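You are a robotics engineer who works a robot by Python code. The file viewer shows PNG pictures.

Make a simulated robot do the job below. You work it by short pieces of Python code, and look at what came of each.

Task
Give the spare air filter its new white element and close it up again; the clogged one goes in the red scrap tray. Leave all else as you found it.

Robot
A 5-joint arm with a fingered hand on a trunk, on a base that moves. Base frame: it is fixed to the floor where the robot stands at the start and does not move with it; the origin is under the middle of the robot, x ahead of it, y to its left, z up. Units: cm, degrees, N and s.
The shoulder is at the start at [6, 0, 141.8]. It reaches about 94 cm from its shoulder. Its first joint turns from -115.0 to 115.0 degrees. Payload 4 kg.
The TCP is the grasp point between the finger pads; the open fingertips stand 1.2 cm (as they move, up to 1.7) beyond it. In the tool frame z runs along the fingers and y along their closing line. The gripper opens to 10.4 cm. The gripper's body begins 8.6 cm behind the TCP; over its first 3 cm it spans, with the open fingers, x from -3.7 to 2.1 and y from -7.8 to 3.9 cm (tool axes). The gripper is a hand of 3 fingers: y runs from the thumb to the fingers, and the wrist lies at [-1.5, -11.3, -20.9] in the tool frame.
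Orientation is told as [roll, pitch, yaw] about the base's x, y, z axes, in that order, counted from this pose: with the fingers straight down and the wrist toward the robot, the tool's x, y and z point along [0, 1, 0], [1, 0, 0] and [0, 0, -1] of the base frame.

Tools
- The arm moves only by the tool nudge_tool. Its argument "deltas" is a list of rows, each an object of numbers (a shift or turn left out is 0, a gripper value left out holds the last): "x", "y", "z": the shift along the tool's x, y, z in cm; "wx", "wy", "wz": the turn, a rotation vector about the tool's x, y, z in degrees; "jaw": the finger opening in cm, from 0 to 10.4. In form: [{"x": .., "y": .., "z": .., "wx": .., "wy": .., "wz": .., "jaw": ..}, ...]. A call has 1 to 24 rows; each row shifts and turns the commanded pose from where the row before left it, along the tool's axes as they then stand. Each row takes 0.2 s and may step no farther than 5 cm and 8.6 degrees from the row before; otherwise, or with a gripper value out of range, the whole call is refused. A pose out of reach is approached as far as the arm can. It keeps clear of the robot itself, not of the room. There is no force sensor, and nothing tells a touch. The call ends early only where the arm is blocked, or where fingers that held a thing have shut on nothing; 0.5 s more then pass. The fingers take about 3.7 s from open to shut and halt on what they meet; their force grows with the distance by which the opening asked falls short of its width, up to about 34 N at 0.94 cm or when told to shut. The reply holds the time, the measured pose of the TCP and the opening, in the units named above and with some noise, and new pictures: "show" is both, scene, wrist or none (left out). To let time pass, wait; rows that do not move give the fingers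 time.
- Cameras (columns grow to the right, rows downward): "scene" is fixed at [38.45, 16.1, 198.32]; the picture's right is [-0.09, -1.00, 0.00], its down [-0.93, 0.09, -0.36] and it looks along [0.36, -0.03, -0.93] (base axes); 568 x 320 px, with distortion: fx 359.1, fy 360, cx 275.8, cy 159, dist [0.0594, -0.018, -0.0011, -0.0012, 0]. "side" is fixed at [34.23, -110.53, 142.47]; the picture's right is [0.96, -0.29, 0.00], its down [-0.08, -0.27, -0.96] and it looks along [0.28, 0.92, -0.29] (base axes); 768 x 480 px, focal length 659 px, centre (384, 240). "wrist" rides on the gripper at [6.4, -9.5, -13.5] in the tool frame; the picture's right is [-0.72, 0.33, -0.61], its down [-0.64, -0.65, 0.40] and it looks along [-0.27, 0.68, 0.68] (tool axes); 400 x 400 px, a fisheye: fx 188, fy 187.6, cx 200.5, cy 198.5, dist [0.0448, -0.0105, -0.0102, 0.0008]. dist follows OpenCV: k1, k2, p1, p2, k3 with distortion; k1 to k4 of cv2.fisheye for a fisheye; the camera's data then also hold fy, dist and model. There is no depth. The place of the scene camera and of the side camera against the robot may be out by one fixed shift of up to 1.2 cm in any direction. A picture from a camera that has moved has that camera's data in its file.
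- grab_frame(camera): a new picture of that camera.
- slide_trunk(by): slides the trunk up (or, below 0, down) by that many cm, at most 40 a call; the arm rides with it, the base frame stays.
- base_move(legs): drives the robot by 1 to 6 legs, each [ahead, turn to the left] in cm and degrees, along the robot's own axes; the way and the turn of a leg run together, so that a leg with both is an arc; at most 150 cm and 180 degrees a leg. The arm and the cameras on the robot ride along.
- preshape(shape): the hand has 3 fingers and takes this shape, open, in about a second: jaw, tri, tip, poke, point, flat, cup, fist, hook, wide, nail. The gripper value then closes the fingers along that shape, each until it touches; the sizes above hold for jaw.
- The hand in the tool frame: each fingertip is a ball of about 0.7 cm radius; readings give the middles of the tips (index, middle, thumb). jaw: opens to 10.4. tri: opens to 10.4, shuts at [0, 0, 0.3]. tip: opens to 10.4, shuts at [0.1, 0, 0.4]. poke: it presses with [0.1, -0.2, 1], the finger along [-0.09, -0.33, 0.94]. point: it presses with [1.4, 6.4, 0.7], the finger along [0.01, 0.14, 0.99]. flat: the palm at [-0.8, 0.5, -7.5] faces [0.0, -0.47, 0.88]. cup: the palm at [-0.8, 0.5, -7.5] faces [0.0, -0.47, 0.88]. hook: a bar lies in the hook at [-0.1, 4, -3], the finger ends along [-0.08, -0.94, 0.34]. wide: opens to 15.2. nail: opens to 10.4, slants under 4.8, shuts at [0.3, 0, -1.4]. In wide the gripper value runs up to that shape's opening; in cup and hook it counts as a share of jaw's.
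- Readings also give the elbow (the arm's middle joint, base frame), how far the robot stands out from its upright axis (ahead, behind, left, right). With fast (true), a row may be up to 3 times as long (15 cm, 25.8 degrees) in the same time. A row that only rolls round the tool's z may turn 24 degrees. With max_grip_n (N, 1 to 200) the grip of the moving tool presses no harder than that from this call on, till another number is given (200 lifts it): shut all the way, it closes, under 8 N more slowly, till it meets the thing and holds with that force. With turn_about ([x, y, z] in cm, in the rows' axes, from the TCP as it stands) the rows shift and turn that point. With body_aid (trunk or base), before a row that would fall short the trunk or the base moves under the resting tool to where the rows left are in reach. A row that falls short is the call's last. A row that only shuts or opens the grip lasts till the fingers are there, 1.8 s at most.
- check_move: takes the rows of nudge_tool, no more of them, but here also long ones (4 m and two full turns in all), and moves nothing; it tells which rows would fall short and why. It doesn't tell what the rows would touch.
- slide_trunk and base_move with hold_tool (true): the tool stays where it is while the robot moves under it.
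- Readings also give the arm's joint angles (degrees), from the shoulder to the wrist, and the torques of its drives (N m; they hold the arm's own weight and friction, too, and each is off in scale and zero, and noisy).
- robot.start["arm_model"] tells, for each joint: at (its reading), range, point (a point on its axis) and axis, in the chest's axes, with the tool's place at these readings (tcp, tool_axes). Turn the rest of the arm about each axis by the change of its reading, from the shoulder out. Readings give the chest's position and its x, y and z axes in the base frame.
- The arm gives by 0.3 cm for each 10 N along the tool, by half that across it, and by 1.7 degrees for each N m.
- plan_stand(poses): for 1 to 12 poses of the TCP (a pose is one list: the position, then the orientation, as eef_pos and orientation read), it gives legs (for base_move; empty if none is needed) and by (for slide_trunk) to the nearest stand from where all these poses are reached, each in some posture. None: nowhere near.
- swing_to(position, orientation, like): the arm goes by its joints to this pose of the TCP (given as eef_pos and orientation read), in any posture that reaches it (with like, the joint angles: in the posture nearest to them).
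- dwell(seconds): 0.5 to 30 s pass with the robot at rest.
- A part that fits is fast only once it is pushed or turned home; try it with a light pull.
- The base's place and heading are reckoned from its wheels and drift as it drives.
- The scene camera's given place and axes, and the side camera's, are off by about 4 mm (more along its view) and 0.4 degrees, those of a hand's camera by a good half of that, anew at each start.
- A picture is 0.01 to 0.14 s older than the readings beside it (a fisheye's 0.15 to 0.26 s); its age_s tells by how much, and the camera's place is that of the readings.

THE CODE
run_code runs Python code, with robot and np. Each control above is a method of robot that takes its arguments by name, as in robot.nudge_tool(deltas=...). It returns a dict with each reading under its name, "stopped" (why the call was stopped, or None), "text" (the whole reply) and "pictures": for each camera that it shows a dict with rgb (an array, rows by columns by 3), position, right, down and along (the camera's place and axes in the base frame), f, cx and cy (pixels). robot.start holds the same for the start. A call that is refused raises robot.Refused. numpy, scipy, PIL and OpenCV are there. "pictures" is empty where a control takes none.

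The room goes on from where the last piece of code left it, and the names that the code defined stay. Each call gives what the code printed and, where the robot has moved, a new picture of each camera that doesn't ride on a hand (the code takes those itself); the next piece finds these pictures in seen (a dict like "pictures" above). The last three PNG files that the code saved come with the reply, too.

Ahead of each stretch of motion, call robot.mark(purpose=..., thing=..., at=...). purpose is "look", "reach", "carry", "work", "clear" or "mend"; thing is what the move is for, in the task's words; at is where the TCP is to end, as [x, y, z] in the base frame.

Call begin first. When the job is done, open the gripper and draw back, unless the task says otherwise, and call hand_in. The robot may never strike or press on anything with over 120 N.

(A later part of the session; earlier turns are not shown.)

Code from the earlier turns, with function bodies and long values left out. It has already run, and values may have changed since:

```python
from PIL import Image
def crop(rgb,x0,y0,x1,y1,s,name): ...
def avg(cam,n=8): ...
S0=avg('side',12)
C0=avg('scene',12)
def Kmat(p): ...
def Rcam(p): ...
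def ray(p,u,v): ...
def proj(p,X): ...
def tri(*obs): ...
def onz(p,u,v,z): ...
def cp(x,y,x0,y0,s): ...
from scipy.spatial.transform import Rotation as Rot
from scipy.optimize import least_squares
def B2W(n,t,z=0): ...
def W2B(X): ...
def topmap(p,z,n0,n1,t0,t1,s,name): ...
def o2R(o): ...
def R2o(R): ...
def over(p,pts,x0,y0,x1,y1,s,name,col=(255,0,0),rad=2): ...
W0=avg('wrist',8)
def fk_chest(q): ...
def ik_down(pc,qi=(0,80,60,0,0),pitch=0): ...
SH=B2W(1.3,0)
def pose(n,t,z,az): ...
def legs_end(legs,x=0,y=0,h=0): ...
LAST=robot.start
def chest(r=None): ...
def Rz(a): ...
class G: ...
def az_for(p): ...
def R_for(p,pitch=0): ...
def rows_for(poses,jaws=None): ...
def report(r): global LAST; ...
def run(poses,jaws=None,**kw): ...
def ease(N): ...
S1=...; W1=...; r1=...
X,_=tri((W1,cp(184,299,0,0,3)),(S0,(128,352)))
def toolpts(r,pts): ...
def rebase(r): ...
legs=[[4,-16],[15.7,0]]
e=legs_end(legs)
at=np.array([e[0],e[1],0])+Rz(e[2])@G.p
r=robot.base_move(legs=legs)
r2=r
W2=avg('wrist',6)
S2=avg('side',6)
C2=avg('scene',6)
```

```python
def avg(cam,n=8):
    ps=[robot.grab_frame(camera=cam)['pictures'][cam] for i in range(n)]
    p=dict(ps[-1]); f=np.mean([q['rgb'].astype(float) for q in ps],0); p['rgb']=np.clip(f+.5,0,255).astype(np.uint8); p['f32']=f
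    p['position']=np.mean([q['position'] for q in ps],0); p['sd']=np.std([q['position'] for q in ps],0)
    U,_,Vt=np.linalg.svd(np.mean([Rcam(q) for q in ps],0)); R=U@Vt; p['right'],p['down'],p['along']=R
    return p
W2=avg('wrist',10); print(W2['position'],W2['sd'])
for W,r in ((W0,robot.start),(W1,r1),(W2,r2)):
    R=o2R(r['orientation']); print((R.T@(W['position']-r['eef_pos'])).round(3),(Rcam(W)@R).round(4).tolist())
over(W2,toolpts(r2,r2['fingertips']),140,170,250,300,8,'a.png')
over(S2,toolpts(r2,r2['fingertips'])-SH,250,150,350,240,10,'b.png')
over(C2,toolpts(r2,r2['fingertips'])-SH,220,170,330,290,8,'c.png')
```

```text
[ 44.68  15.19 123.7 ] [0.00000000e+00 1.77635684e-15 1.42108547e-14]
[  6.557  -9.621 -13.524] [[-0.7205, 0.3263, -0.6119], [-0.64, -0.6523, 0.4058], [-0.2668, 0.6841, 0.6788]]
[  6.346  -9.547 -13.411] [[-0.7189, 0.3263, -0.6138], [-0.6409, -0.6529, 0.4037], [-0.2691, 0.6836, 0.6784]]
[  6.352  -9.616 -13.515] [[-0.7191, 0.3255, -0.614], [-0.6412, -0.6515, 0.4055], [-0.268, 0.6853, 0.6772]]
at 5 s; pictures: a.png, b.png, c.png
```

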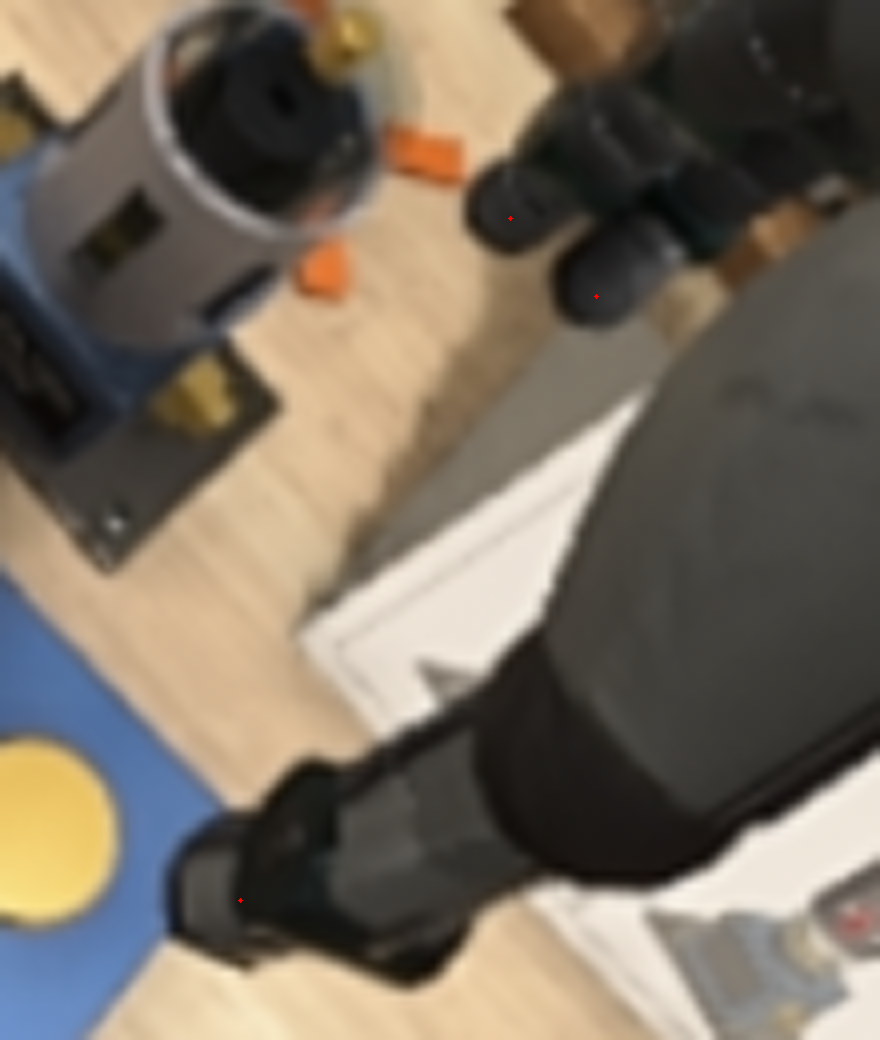

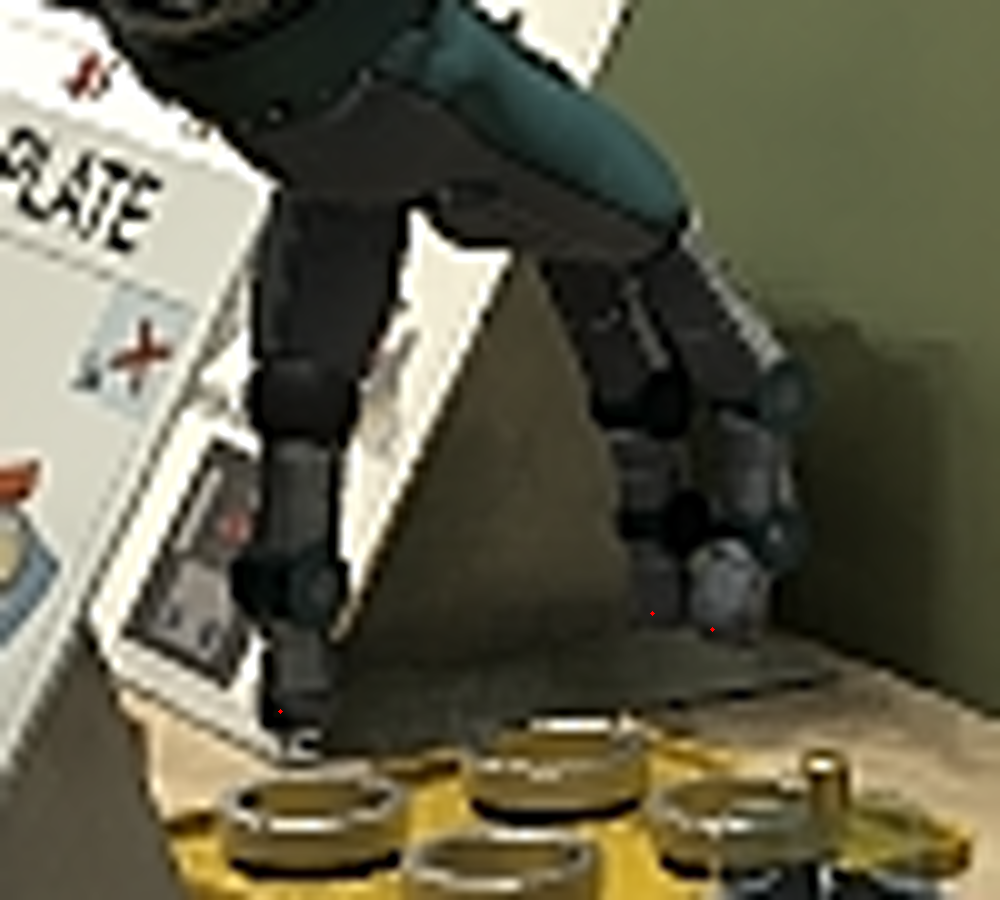

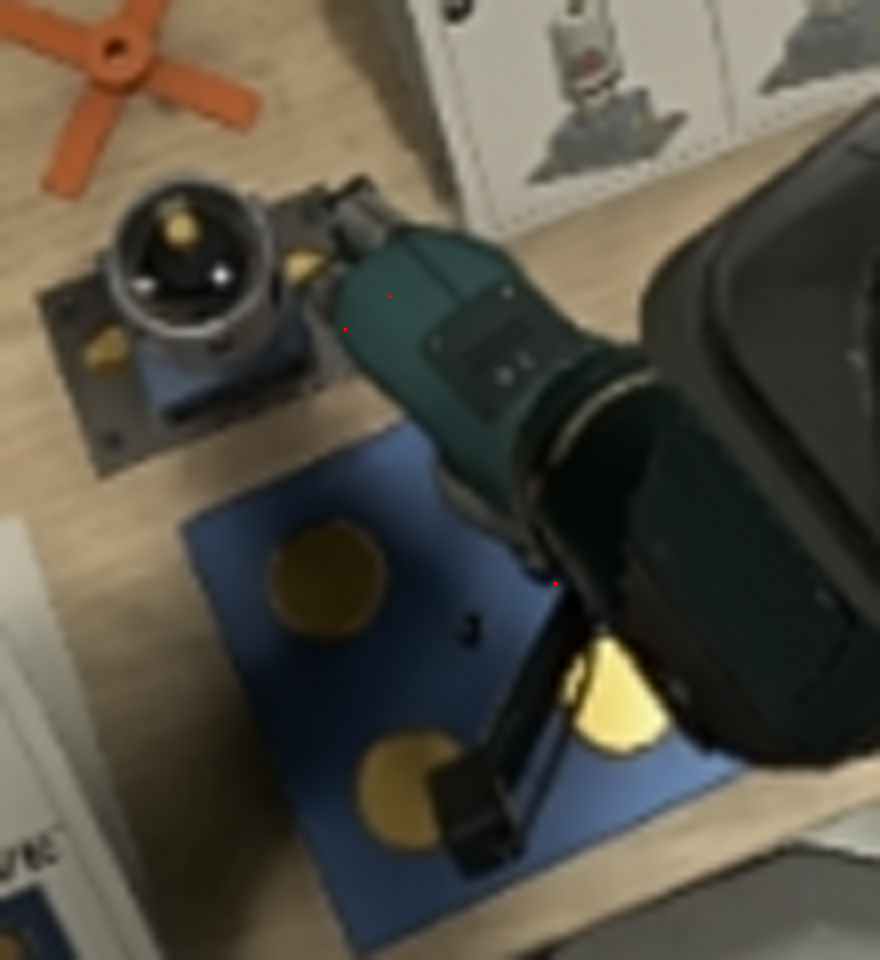

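```python
s_=lambda x,y:cp(x,y,215,215,8); c_=lambda x,y:cp(x,y,190,175,9); w_=lambda x,y:cp(x,y,100,140,10); w3=lambda x,y:cp(x,y,0,0,3)
OBS={
 'nip':dict(S=s_(940,88),C=c_(473,212),W2=w_(842,343)),
 'pNL':dict(S=s_(730,548),C=c_(383,490),W2=w_(157,550)),
 'pNR':dict(S=s_(942,675),C=c_(717,355),W2=w_(537,1020)),
 'pFR':dict(C=c_(634,160),W2=w_(753,805)),
 'pFL':dict(C=c_(307,289),W2=w_(423,386)),
 'bFL':dict(S=s_(668,566),C=c_(472,548),W2=w_(125,695)),
 'bNL':dict(S=s_(112,694),C=c_(674,1035),W2=w3(121,804)),
 'bNR':dict(S=s_(399,910),C=c_(1143,807),W2=w3(349,1027)),
 'bFR':dict(S=s_(990,755),C=c_(921,338)),
 'd1':dict(S=s_(609,605),C=c_(637,605),W2=w3(334,719)),
 'd2':dict(S=s_(761,703),C=c_(861,501),W2=w3(431,822)),
 'd3':dict(S=s_(329,677),C=c_(738,843),W2=w3(230,815)),
 'd4':dict(S=s_(473,774),C=c_(967,734),W2=w3(340,925)),
 'knob':dict(C=c_(145,395),W2=w_(214,162)),
 'nut':dict(C=c_(205,204),W2=w_(484,236)),
 'foot':dict(S=s_(677,526),C=c_(295,533),W2=w_(64,425)),
 'b2TR':dict(S=(276.8,168.6),C=c_(194,507),W2=w3(441,194)),
 'b1BL':dict(S=s_(1122,718),C=c_(808,236),W2=w3(531,748)),
 'b1BR':dict(S=cp(579,917,350,160,4),C=cp(1083,397,130,55,4),W2=w3(822,1043)),
 'b1TL':dict(S=cp(260,50,350,160,4),C=cp(515,264,130,55,4),W2=w3(903,480)),
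 'knot':dict(S=cp(124,691,350,160,4),C=c_(1210,158),W2=w3(630,908)),
 'trayR':dict(S=s_(1236,250),C=cp(690,280,0,100,4),W2=w3(490,369)),
 'new':dict(S=cp(592,328,520,280,8),C=cp(884,108,130,55,4)),
 'gtop':dict(S=s_(944,210),C=c_(483,240),W2=w_(733,441)),
}
HE_p=np.array([6.4,-9.55,-13.5]); U,_,Vt=np.linalg.svd(np.array([[-0.7195, 0.326, -0.6132], [-0.6407, -0.6522, 0.405], [-0.268, 0.6843, 0.678]])); HE_R=U@Vt
def withpose(p,pos,R): q=dict(p); q['position']=np.array(pos); q['right'],q['down'],q['along']=R; return q
def pert(p,x): return withpose(p,np.array(p['position'])+x[:3],Rcam(p)@Rot.from_rotvec(x[3:6],degrees=True).as_matrix())
def wcam(W,tp,tR,he=None):
    hp,hR=he or (HE_p,HE_R); return withpose(W,tp+tR@hp,hR@tR.T)
names=list(OBS); tp2=np.array(r2['eef_pos']); tR2=o2R(r2['orientation'])
tipW=[cp(512,207,140,170,8),cp(600,281,140,170,8),cp(238,890,140,170,8)]
tipS=[cp(657,597,250,150,10),cp(725,610,250,150,10),cp(295,697,250,150,10)]
X0=[]
for k in names:
    o=OBS[k]; cams={'S':pert(S0,np.r_[SH,0,0,0]),'C':pert(C0,np.r_[SH,0,0,0]),'W2':W2}
    X0.append(tri(*[(cams[c],o[c]) for c in o])[0])
def unpack(x):
    S=pert(S0,x[0:6]+np.r_[x[18:21],0,0,0]); C=pert(C0,x[6:12]+np.r_[x[18:21],0,0,0]); he=(HE_p+x[12:15],HE_R@Rot.from_rotvec(x[15:18],degrees=True).as_matrix())
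    return {'S':S,'C':C,'W2':wcam(W2,tp2,tR2,he)},he,x[21:].reshape(-1,3)
def res(x):
    cams,he,X=unpack(x); out=[x[0:3]/.4,x[3:6]/.4,x[6:9]/.4,x[9:12]/.4,x[12:15]/.2,x[15:18]/.3,x[18:21]/1.0]
    for k,Xi in zip(names,X):
        for c,uv in OBS[k].items(): out.append((proj(cams[c],Xi)[0]-uv)/.35)
    T=toolpts(r2,r2['fingertips'])
    out.append(((proj(cams['W2'],T)-tipW)/1.0).ravel()); out.append(((proj(cams['S'],T)-tipS)/1.0).ravel())
    return np.concatenate(out)
sol=least_squares(res,np.r_[np.zeros(18),SH,np.ravel(X0)],loss='soft_l1')
cams,he,X=unpack(sol.x); print(sol.x[:21].round(2))
for k,Xi in zip(names,X): print(k,Xi.round(2),W2B(Xi),{c:(proj(cams[c],Xi)[0]-uv).round(1).tolist() for c,uv in OBS[k].items()})
print(sol.fun[-12:].round(1))
LM=dict(zip(names,X)); SC=cams['S']; CC=cams['C']; HE=he
```

```text
[ 0.08 -0.07  0.17  0.24 -0.05  0.2  -0.03  0.06 -0.12 -0.18  0.12 -0.17
 -0.18 -0.07  0.06 -0.01 -0.2  -0.17  0.31 -0.11  0.23]
nip [ 64.5   23.1  104.41] [ 68.41   3.82 104.41] {'S': [-0.2, 0.5], 'C': [0.1, 0.1], 'W2': [0.3, -0.2]}
pNL [59.18 27.7  90.25] [64.61  9.75 90.25] {'S': [-0.1, 0.1], 'C': [-0.1, 0.2], 'W2': [0.3, -0.0]}
pNR [62.64 16.25 90.39] [64.67 -2.2  90.39] {'S': [-0.3, 0.2], 'C': [-0.1, 0.1], 'W2': [0.7, -0.1]}
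pFR [69.74 18.58 90.25] [72.15 -2.   90.25] {'C': [-0.2, 0.0], 'W2': [0.1, 0.1]}
pFL [66.21 29.84 90.64] [71.96  9.81 90.64] {'C': [0.2, -0.1], 'W2': [-0.1, -0.1]}
bFL [56.99 24.78 91.06] [61.68  7.57 91.06] {'S': [0.1, -0.1], 'C': [-0.0, -0.3], 'W2': [-0.3, 0.1]}
bNL [41.53 19.36 91.23] [45.32  6.76 91.23] {'S': [-0.1, 0.0], 'C': [-0.1, -0.2], 'W2': [0.0, 0.1]}
bNR [46.91  3.97 91.16] [46.11 -9.52 91.16] {'S': [0.1, 0.0], 'C': [-0.2, -0.3], 'W2': [-0.2, 0.2]}
bFR [62.39  9.35 90.98] [62.48 -8.75 90.98] {'S': [0.2, -0.0], 'C': [-0.0, 0.3]}
d1 [54.39 19.46 92.13] [57.68  3.21 92.13] {'S': [-0.4, 0.1], 'C': [0.1, 0.1], 'W2': [0.4, -0.2]}
d2 [57.03 11.89 92.01] [58.06 -4.8  92.01] {'S': [-0.1, 0.1], 'C': [0.2, 0.2], 'W2': [0.2, -0.2]}
d3 [46.84 16.81 92.05] [49.68  2.81 92.05] {'S': [0.0, 0.0], 'C': [0.2, 0.0], 'W2': [-0.0, -0.1]}
d4 [49.45  9.31 92.1 ] [50.06 -5.12 92.1 ] {'S': [0.1, -0.0], 'C': [0.0, 0.0], 'W2': [-0.0, 0.0]}
knob [62.64 35.19 92.17] [70.05 15.95 92.17] {'C': [-0.2, 0.3], 'W2': [0.2, 0.1]}
nut [69.42 33.26 90.72] [76.   12.18 90.72] {'C': [-0.1, 0.1], 'W2': [0.1, 0.0]}
foot [58.25 30.8  89.96] [64.6  12.99 89.96] {'S': [-0.0, -0.1], 'C': [-0.4, -0.3], 'W2': [-0.1, 0.5]}
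b2TR [ 54.32  29.55 116.31] [ 60.48  12.91 116.31] {'S': [0.7, 0.1], 'C': [0.3, -0.1], 'W2': [-0.2, -0.2]}
b1BL [66.7  12.79 90.12] [67.59 -6.68 90.12] {'S': [0.1, -0.2], 'C': [-0.1, -0.5], 'W2': [-0.4, 0.3]}
b1BR [ 78.55 -27.81  90.4 ] [ 67.41 -48.97  90.4 ] {'S': [-0.1, -0.0], 'C': [0.9, -0.7], 'W2': [-0.5, -0.2]}
b1TL [ 81.04  16.92 116.51] [ 82.5   -6.79 116.51] {'S': [0.1, -0.6], 'C': [-0.0, 0.1], 'W2': [-0.2, 0.1]}
knot [68.   -1.38 89.81] [ 64.81 -20.64  89.81] {'S': [0.1, -0.0], 'C': [-0.0, 0.3], 'W2': [0.0, 0.0]}
trayR [79.13 45.25 91.95] [88.72 20.91 91.95] {'S': [0.1, 0.0], 'C': [0.1, 0.0], 'W2': [-0.0, -0.1]}
new [104.84 -15.2   93.26] [ 96.2  -44.35  93.26] {'S': [0.0, -0.0], 'C': [-0.0, 0.1]}
gtop [ 64.55  23.13 101.06] [ 68.46   3.84 101.06] {'S': [-0.1, 0.1], 'C': [-0.1, -0.0], 'W2': [0.1, 0.0]}
[-0.2 -0.  -0.4  0.5  0.2  0.2  0.8 -0.2 -0.   0.1  0.2 -0.4]
at 5 s; pictures: none, as the robot has not moved
```

```python
def circ(c,r,z,n=40):
    a=np.linspace(0,2*np.pi,n,endpoint=False); return np.c_[c[0]+r*np.cos(a),c[1]+r*np.sin(a),np.full(n,z)]
def cal(p,c): return withpose(p,c['position'],Rcam(c))
F=np.array([64.5,23.11]); ZT=89.7
pts=np.vstack([circ(F,2.8,101.06),circ(F,2.8,94.8),circ(F,2.3,103.1)])
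over(cal(S0,SC),pts,310,220,360,285,16,'a.png')
over(cams['W2'],pts,135,155,205,225,15,'b.png')
E=LM['new'][:2]
over(cal(S0,SC),np.vstack([circ(E,1.5,93.26),circ(E,1.5,89.5),circ(E,.85,93.26,20)]),578,312,608,346,24,'c.png')
```

```text
at 5 s; pictures: a.png, b.png, c.png
```

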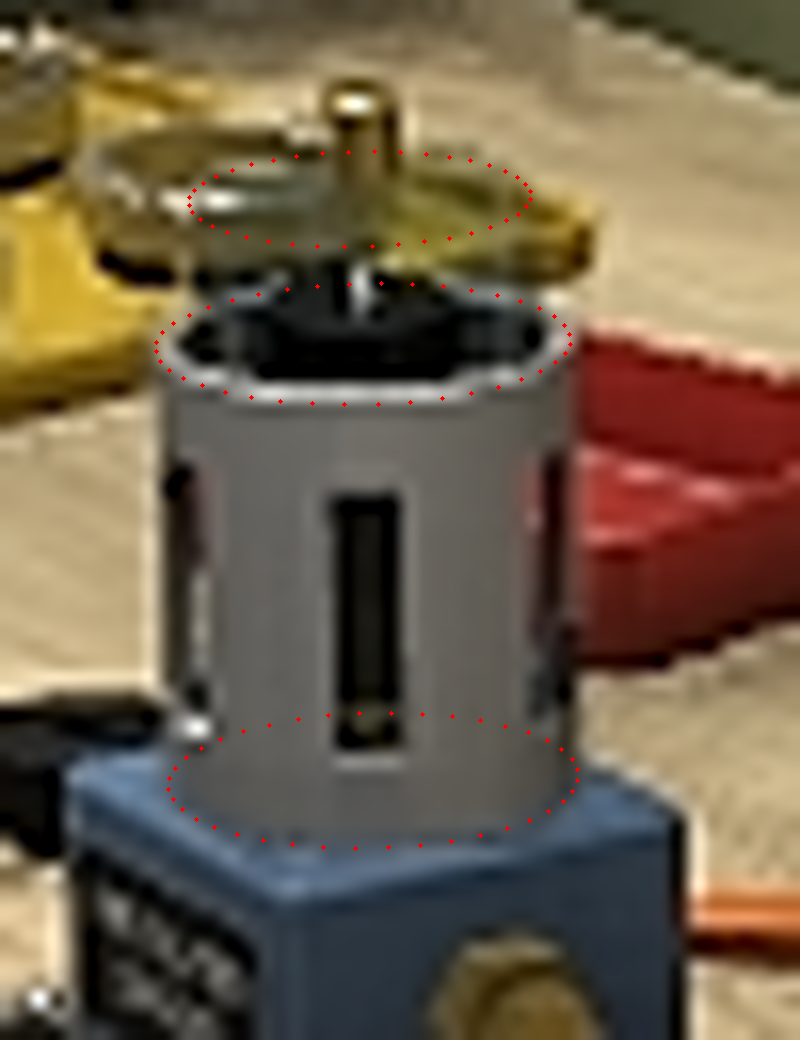

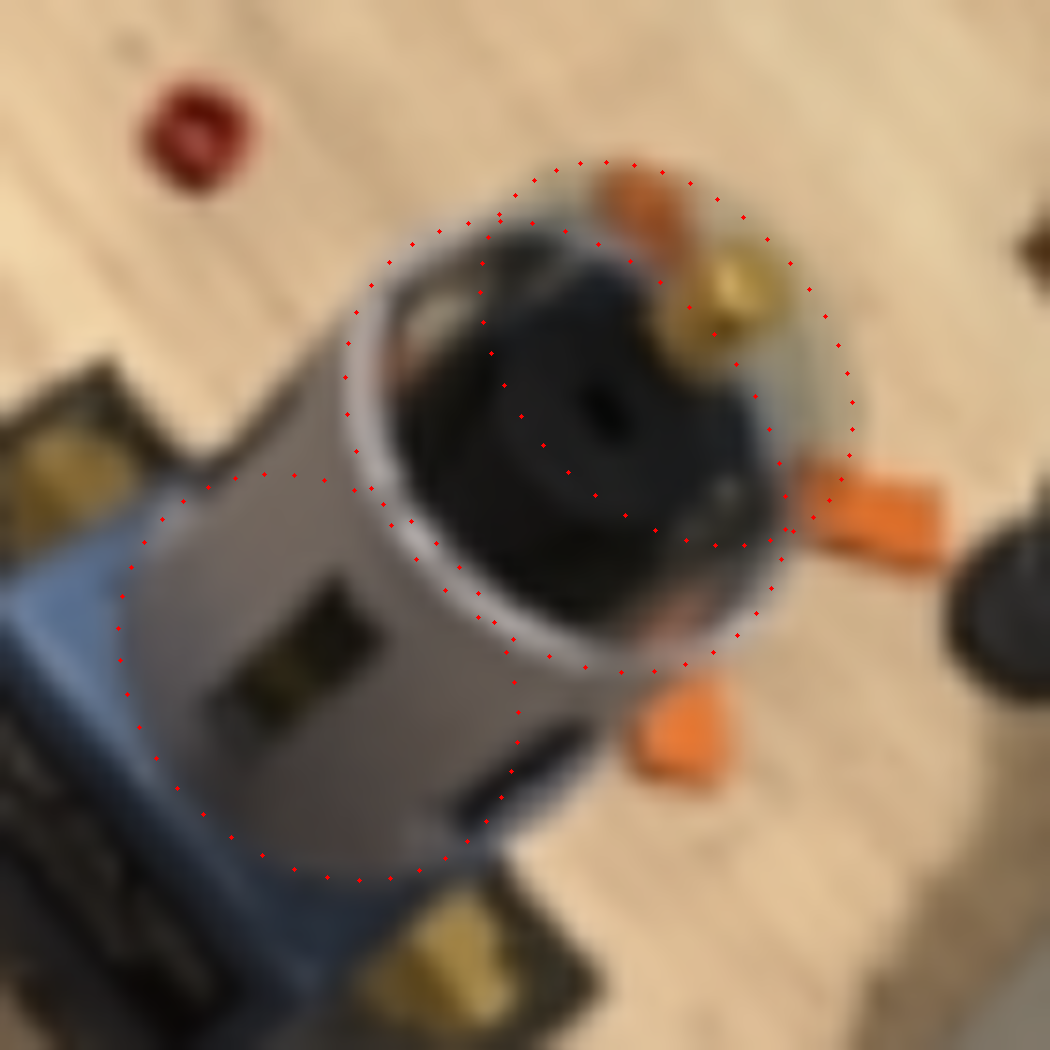

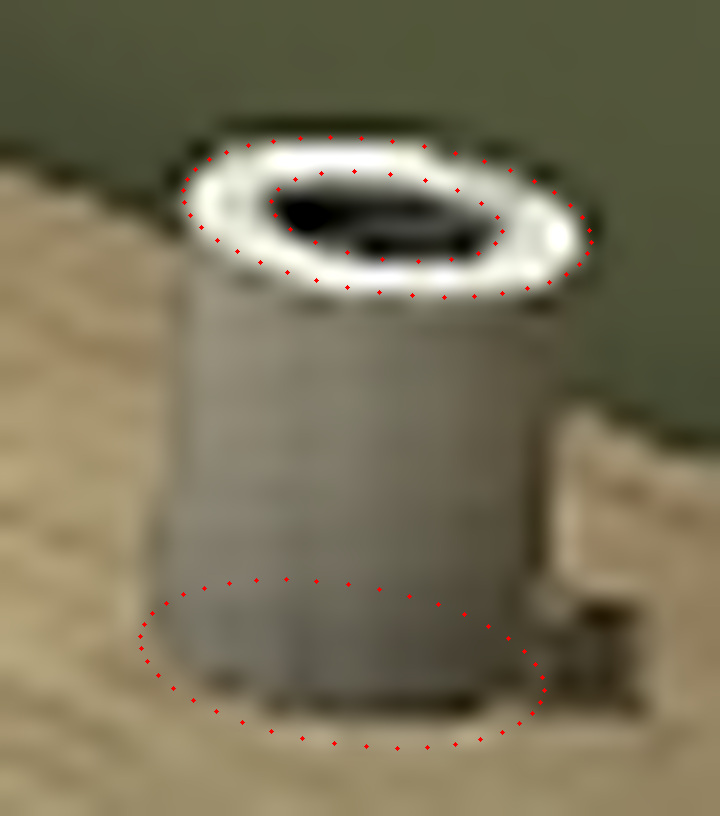

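```python
def path(pts,blend=4,v=18,acc=45,vend=None,start=None):
    P_=[np.array(G.p if start is None else start,float)]+[np.array(p,float) for p in pts]
    bl=blend if hasattr(blend,'__len__') else [blend]*len(P_)
    dense=[P_[0]]
    for i in range(1,len(P_)-1):
        a,b,c=P_[i-1:i+2]; la,lc=np.linalg.norm(b-a),np.linalg.norm(c-b)
        bi=bl[i-1]; bi=bi if hasattr(bi,'__len__') else (bi,bi)
        da=min(bi[0],la*(1 if i==1 else .5)); dc=min(bi[1],lc*(1 if i==len(P_)-2 else .5))
        p0=b+(a-b)/la*da; p2=b+(c-b)/lc*dc
        for s in np.linspace(0,1,20): dense.append((1-s)**2*p0+2*s*(1-s)*b+s*s*p2)
    dense.append(P_[-1]); D=np.array(dense); L=np.r_[0,np.cumsum(np.linalg.norm(np.diff(D,axis=0),axis=1))]
    tot=L[-1]; v=min(v,np.sqrt(tot*acc)); T=tot/v+v/acc; N=max(1,int(np.ceil(T/.2)))
    t=np.arange(1,N+1)/N*T; ta=v/acc
    s=np.where(t<ta,.5*acc*t*t,np.where(t>T-ta,tot-.5*acc*(T-t)**2,.5*v*ta+v*(t-ta)))
    return [np.array([np.interp(si,L,D[:,k]) for k in range(3)]) for si in s]
def move(pts,jaw=None,jaw_from=0,pitch=0,pre=(),post=(),check=True,blend=4,v=18,acc=45,**kw):
    ps=path(pts,blend,v,acc); N=len(ps)
    dR=Rot.from_matrix(R_for(G.p,pitch).T@G.R).as_rotvec()
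    poses=[(p,R_for(p,pitch)@Rot.from_rotvec(dR*(1-s)).as_matrix()) for p,s in zip(ps,ease(N))]
    jaws=[jaw if i>=jaw_from else None for i in range(N)]
    poses=[(G.p,G.R)]*len(pre)+poses+[poses[-1]]*len(post); jaws=list(pre)+jaws+list(post)
    assert len(poses)<=24,len(poses)
    if check:
        c=robot.check_move(deltas=rows_for(poses))
        assert 'every row is in reach' in c['text'],c['text']
    return run(poses,jaws,**kw)
def grip(jaw,n=1,**kw): return run([(G.p,G.R)]*n,[jaw]*n,**kw)
def tcp_for(c,z,off=(-0.2,0)):
    p=np.array([c[0],c[1],z],float)
    for i in range(3):
        R=R_for(p); p=np.array([c[0],c[1],z])-R@np.array([off[0],off[1],0])
    return p
def up(p,dz): return np.array(p)+[0,0,dz]
def atz(p,z): return np.array([p[0],p[1],z])
SN={}
def snap(name,n=6):
    r=LAST; W=avg('wrist',n); 
    d=dict(r=r,cmd=(G.p.copy(),G.R.copy()),Wraw=W,W=wcam(W,np.array(r['eef_pos']),o2R(r['orientation']),HE),S=cal(avg('side',n),SC),C=cal(avg('scene',n),CC))
    SN[name]=d; return d
pg=tcp_for(F,100.3)
robot.mark(purpose='reach',thing='guard of the spare air filter',at=list(pg))
r=move([atz(pg,109),pg],blend=3.5,v=15)
d=snap('g_open')
pts=np.vstack([circ(F,2.8,101.06),circ(F,2.8,94.9),LM['nip'],toolpts(r,r['fingertips'])])
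over(d['W'],np.vstack([pts,list(LM.values())]),90,150,270,330,6,'a.png')
over(d['S'],pts,260,150,380,300,7,'b.png')
```

```text
t 7.6 stop None pos [64.53, 23.19, 100.19] B [ 68.46   3.91 100.19] ori [0.0, 0.0, 34.9] open 8.41
   meas-cmd [ 0.14 -0.08 -0.11] [0.   0.   0.11] tq [-0.07, -18.91, 0.63, -2.8, 0.12, -0.83, -0.21] tips [[0.63, 4.96, 0.4], [-1.11, 4.99, 0.43], [0.04, -5.14, 0.31]]
at 8 s; pictures: scene, side, a.png, b.png
```

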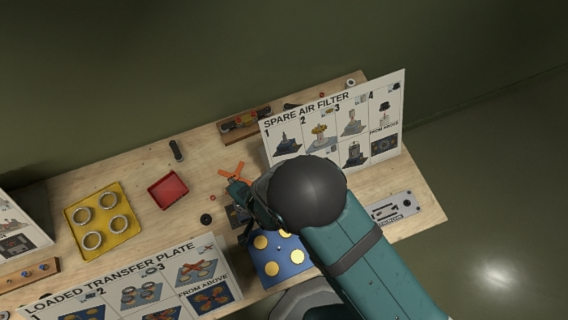

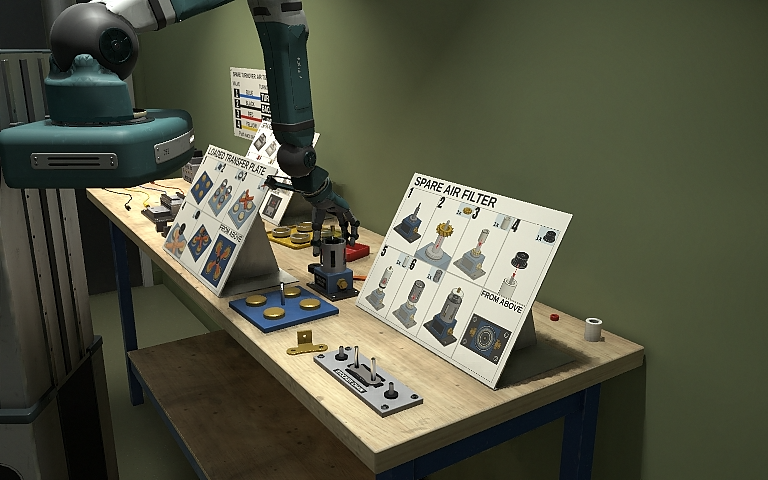

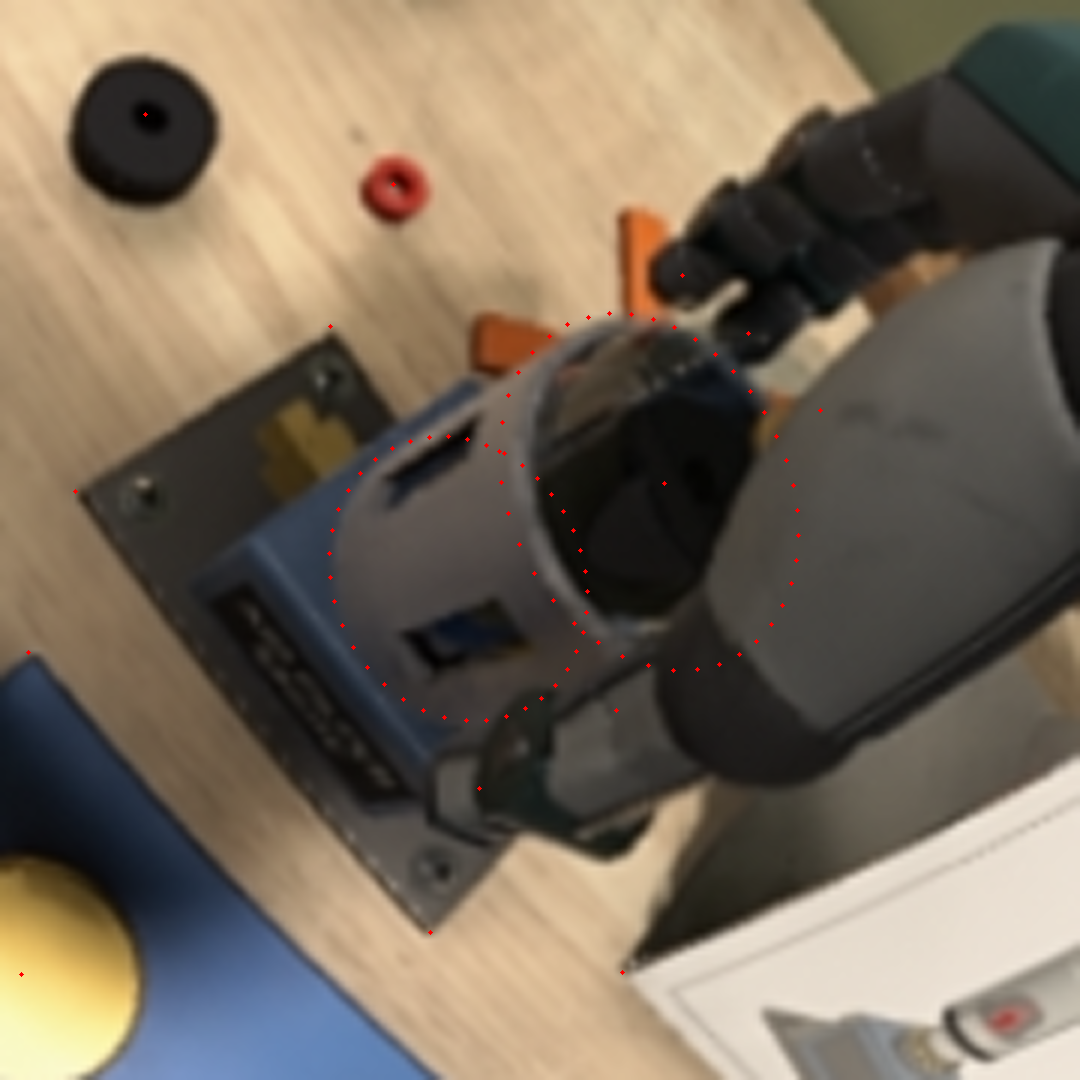

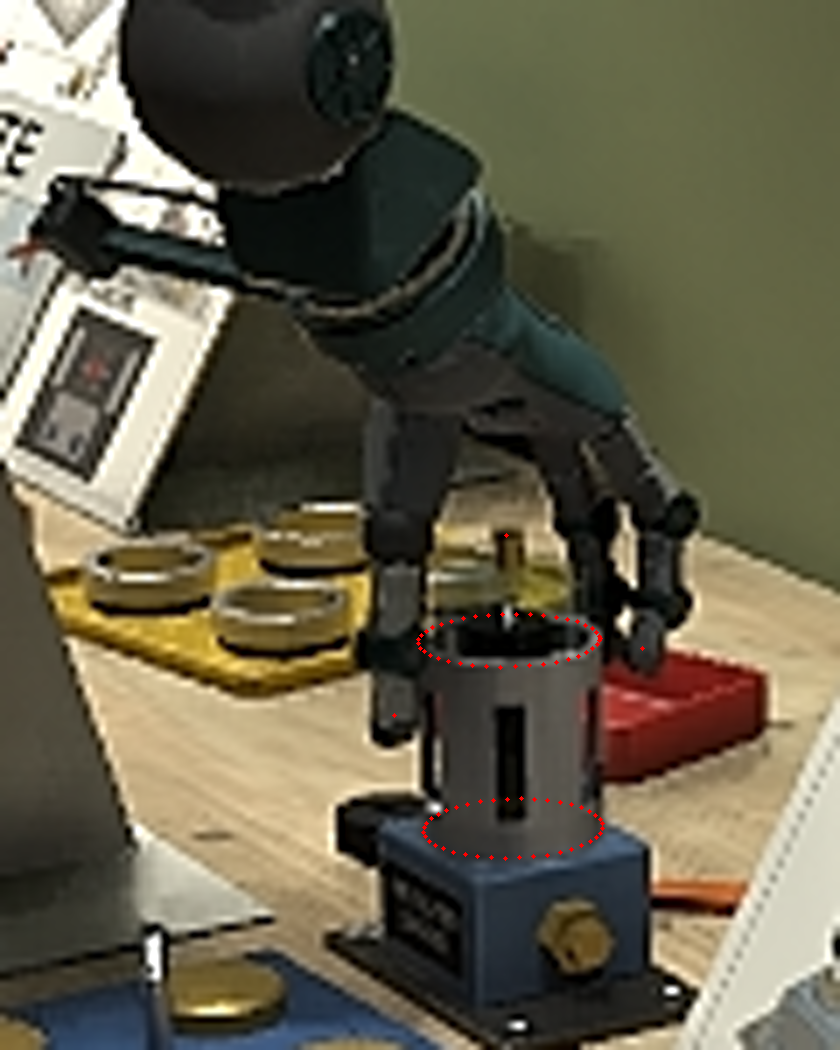

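```python
def cyl(c,r,z0,z1,n=40): return np.vstack([circ(c,r,z0,n),circ(c,r,z1,n)])
def show(d,pts,name='a.png',sw=45,wbox=(110,160,250,310)):
    a=over(d['W'],pts,*wbox,6,None,rad=1)
    u,v=proj(d['S'],d['r']['eef_pos'])[0].astype(int)
    b=over(d['S'],pts,u-38,v-38,u+38,v+52,10,None,rad=1)
    h=max(a.shape[0],b.shape[0]); im=np.zeros((h,a.shape[1]+b.shape[1],3),np.uint8); im[:a.shape[0],:a.shape[1]]=a; im[:b.shape[0],a.shape[1]:]=b
    Image.fromarray(im).save(name)
r=grip(0,max_grip_n=14); print(r['text'])
d=snap('g_grip'); show(d,cyl(F,2.8,94.9,101.06))
```

```text
t 9.5 stop None pos [64.53, 23.18, 100.18] B [ 68.46   3.9  100.18] ori [0.0, 0.0, 34.9] open 5.0
   meas-cmd [ 0.14 -0.09 -0.12] [0.   0.   0.11] tq [-0.51, -19.06, 0.24, -3.95, 0.15, -0.99, -0.23] tips [[0.59, 3.05, 0.35], [-1.1, 3.17, 0.43], [0.05, -3.43, 0.34]]
time_s: 9.5
eef_pos: [64.53, 23.18, 100.18]
orientation: [0.0, 0.0, 34.9]
opening: 5.0
shape: jaw
fingertips: [[0.59, 3.05, 0.35], [-1.1, 3.17, 0.43], [0.05, -3.43, 0.34]]
joint angles: [-50.7, 59.2, 0.0, 115.1, 0.0, -31.3, 0.0]
joint torques: [-0.51, -19.06, 0.24, -3.95, 0.15, -0.99, -0.23]
elbow: [50.01, 11.36, 156.08]
joints allow a turn about the tool's z of: [0.0, 0.0]
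trunk travel left (down, up): [-93.1, 5.9]
robot x, y, heading: [18.79, -4.76, -15.7]
stands out: [42.0, 28.6, 44.6, 32.6]
chest position: [18.78, -4.8, 141.8]
chest axes: [[0.9618, -0.2738, 0.0], [0.2738, 0.9618, -0.0002], [0.0001, 0.0002, 1.0]]
at 10 s; pictures: scene, side, a.png
```

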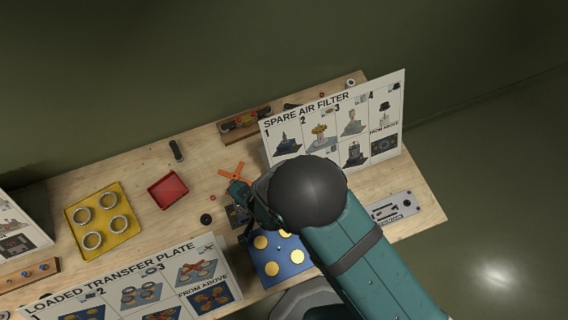

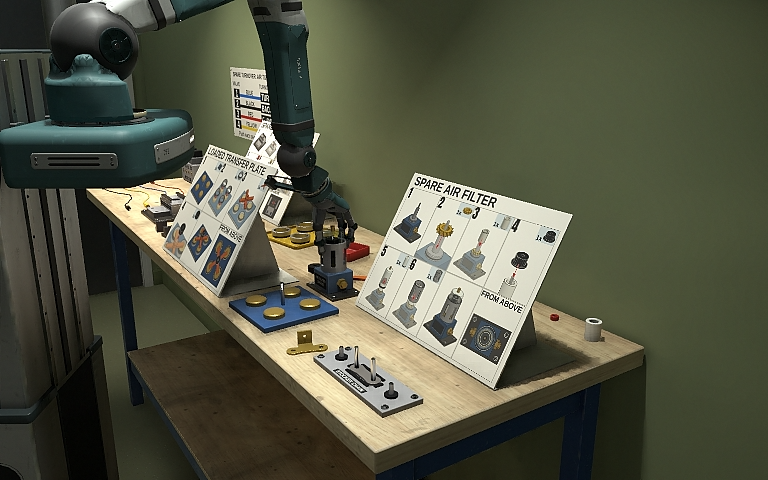

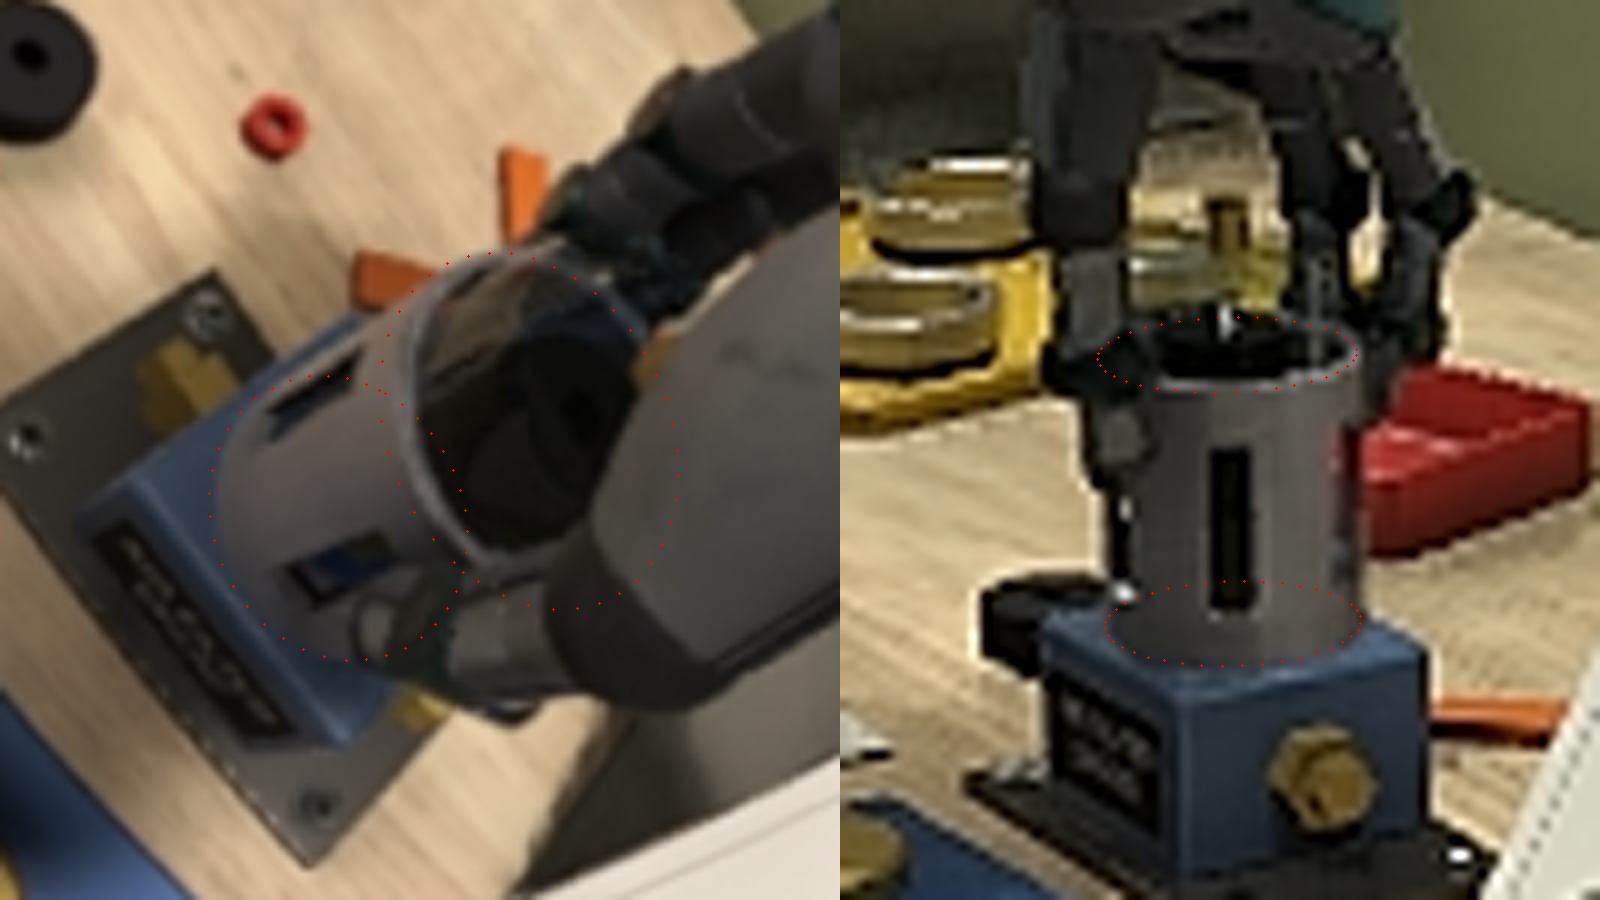

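```python
robot.mark(purpose='work',thing='guard of the spare air filter',at=list(up(pg,11)))
r=move([up(pg,2.0)],v=4)
d=snap('g_lift1'); show(d,cyl(F,2.8,96.9,103.06))
```

```text
t 10.4 stop None pos [64.47, 23.12, 102.08] B [ 68.38   3.86 102.08] ori [0.2, 0.0, 34.8] open 4.87
   meas-cmd [ 0.08 -0.15 -0.22] [0.2  0.   0.01] tq [-1.76, -20.31, 0.31, -4.47, 0.15, -1.26, -0.09] tips [[0.59, 3.05, 0.35], [-1.12, 3.16, 0.44], [0.05, -3.43, 0.34]]
at 10 s; pictures: scene, side, a.png
```

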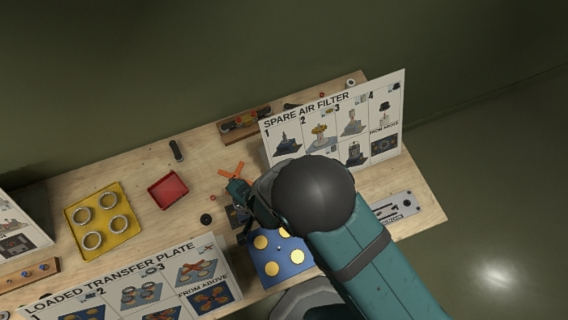

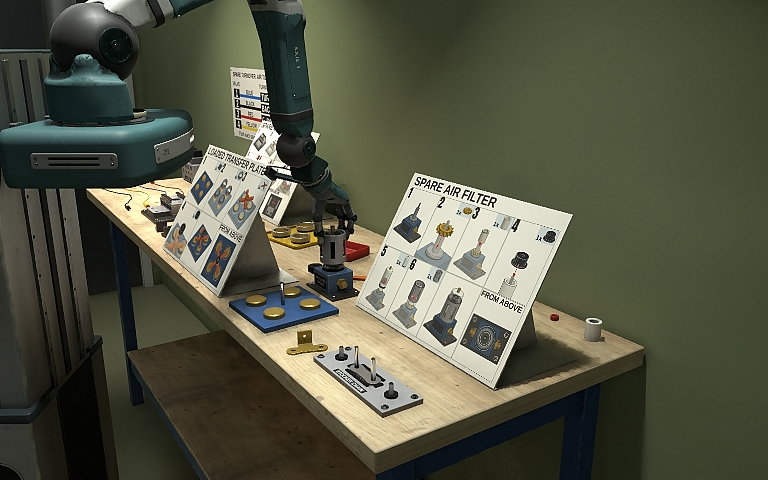

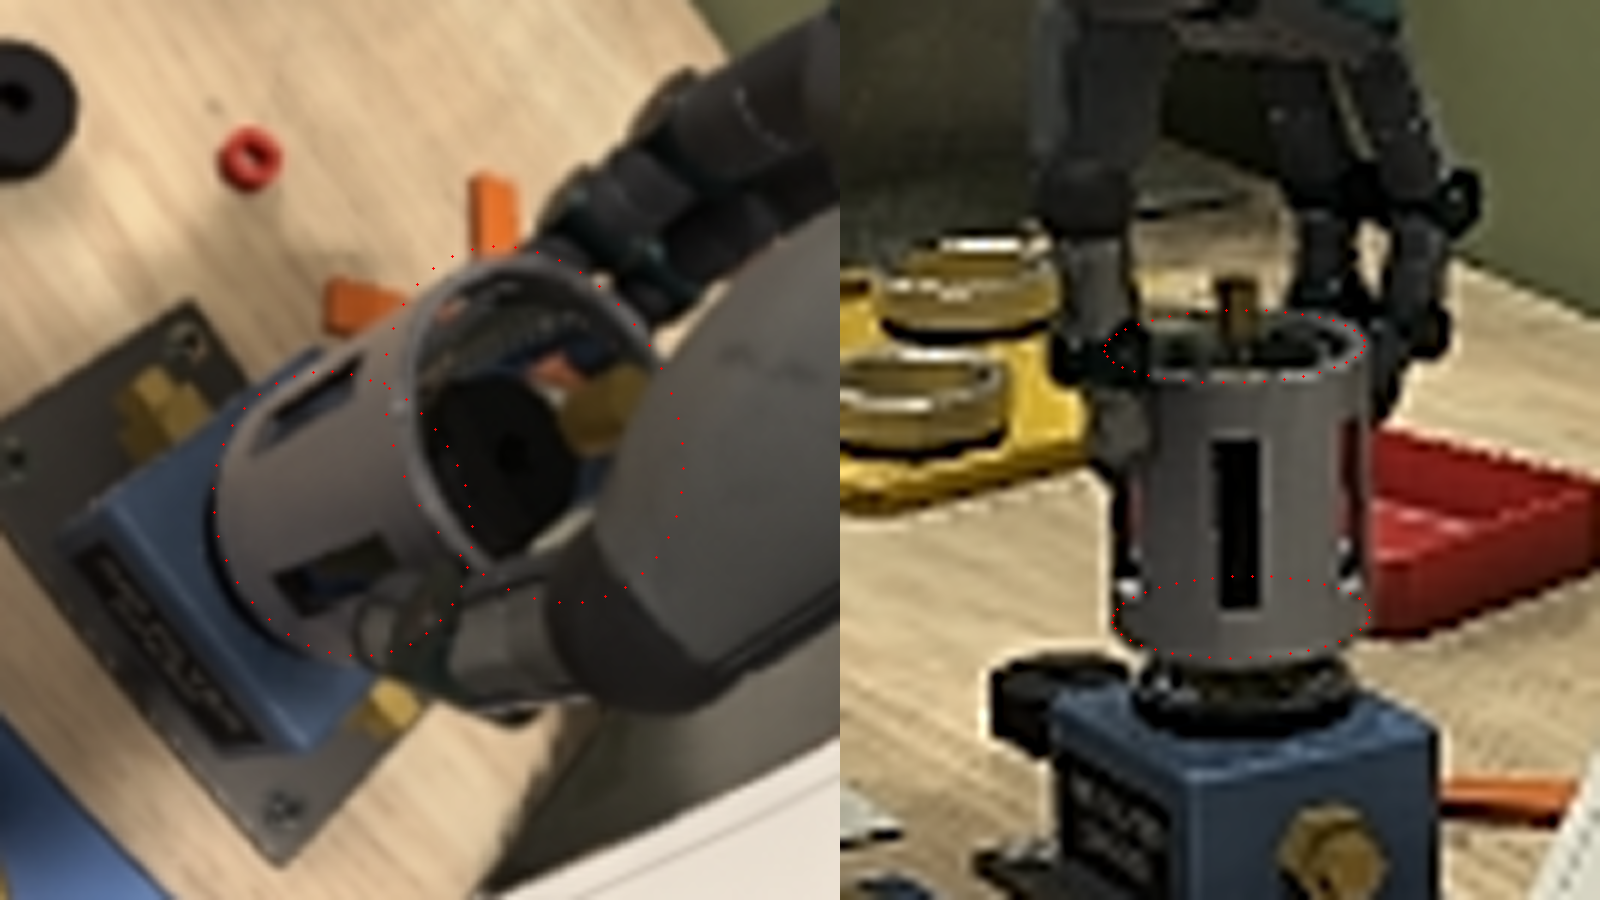

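```python
PG=B2W(61,-30)[:2]; PB=B2W(60,-22)[:2]; PK=B2W(60,-14.5)[:2]
pgp=tcp_for(PG,95.1)
robot.mark(purpose='carry',thing='guard of the spare air filter',at=list(pgp))
r=move([atz(pg,113.5),atz(pgp,106),pgp],blend=[(2.8,5),(8,7)],v=15,acc=25)
d=snap('g_park'); show(d,cyl(PG,2.8,89.7,95.86))
crop(d['S']['rgb'],305,215,365,305,12,'b.png')
```

```text
t 13.6 stop stopped in row 14: the held thing left the tool; the commanded pose is now the measured one pos [66.54, -3.02, 107.67] B [ 62.94 -21.79 107.67] ori [0.3, 0.1, 2.4] open 2.67
   meas-cmd [-0.5   8.22 12.57] [ 0.3   0.1  11.01] tq [-0.27, -15.81, 0.45, -2.06, 0.15, -0.82, -0.27] tips [[0.63, 1.96, 0.4], [-1.13, 2.22, 0.38], [0.04, -1.99, 0.29]]
time_s: 13.6
eef_pos: [66.54, -3.02, 107.67]
orientation: [0.3, 0.1, 2.4]
opening: 2.67
shape: jaw
fingertips: [[0.63, 1.96, 0.4], [-1.13, 2.22, 0.38], [0.04, -1.99, 0.29]]
joint angles: [-18.7, 43.3, 0.0, 135.1, 0.0, -35.3, 0.5]
joint torques: [-0.27, -15.81, 0.45, -2.06, 0.15, -0.82, -0.27]
elbow: [50.47, -5.36, 163.99]
joints allow a turn about the tool's z of: [0.0, 0.0]
trunk travel left (down, up): [-93.1, 5.9]
robot x, y, heading: [18.79, -4.76, -15.7]
stands out: [51.7, 28.6, 32.6, 32.6]
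chest position: [18.79, -4.84, 141.8]
chest axes: [[0.9618, -0.2738, -0.0002], [0.2738, 0.9618, 0.0], [0.0002, -0.0001, 1.0]]
stopped in row 14: the held thing left the tool; the commanded pose is now the measured one
at 14 s; pictures: scene, side, a.png, b.png
```

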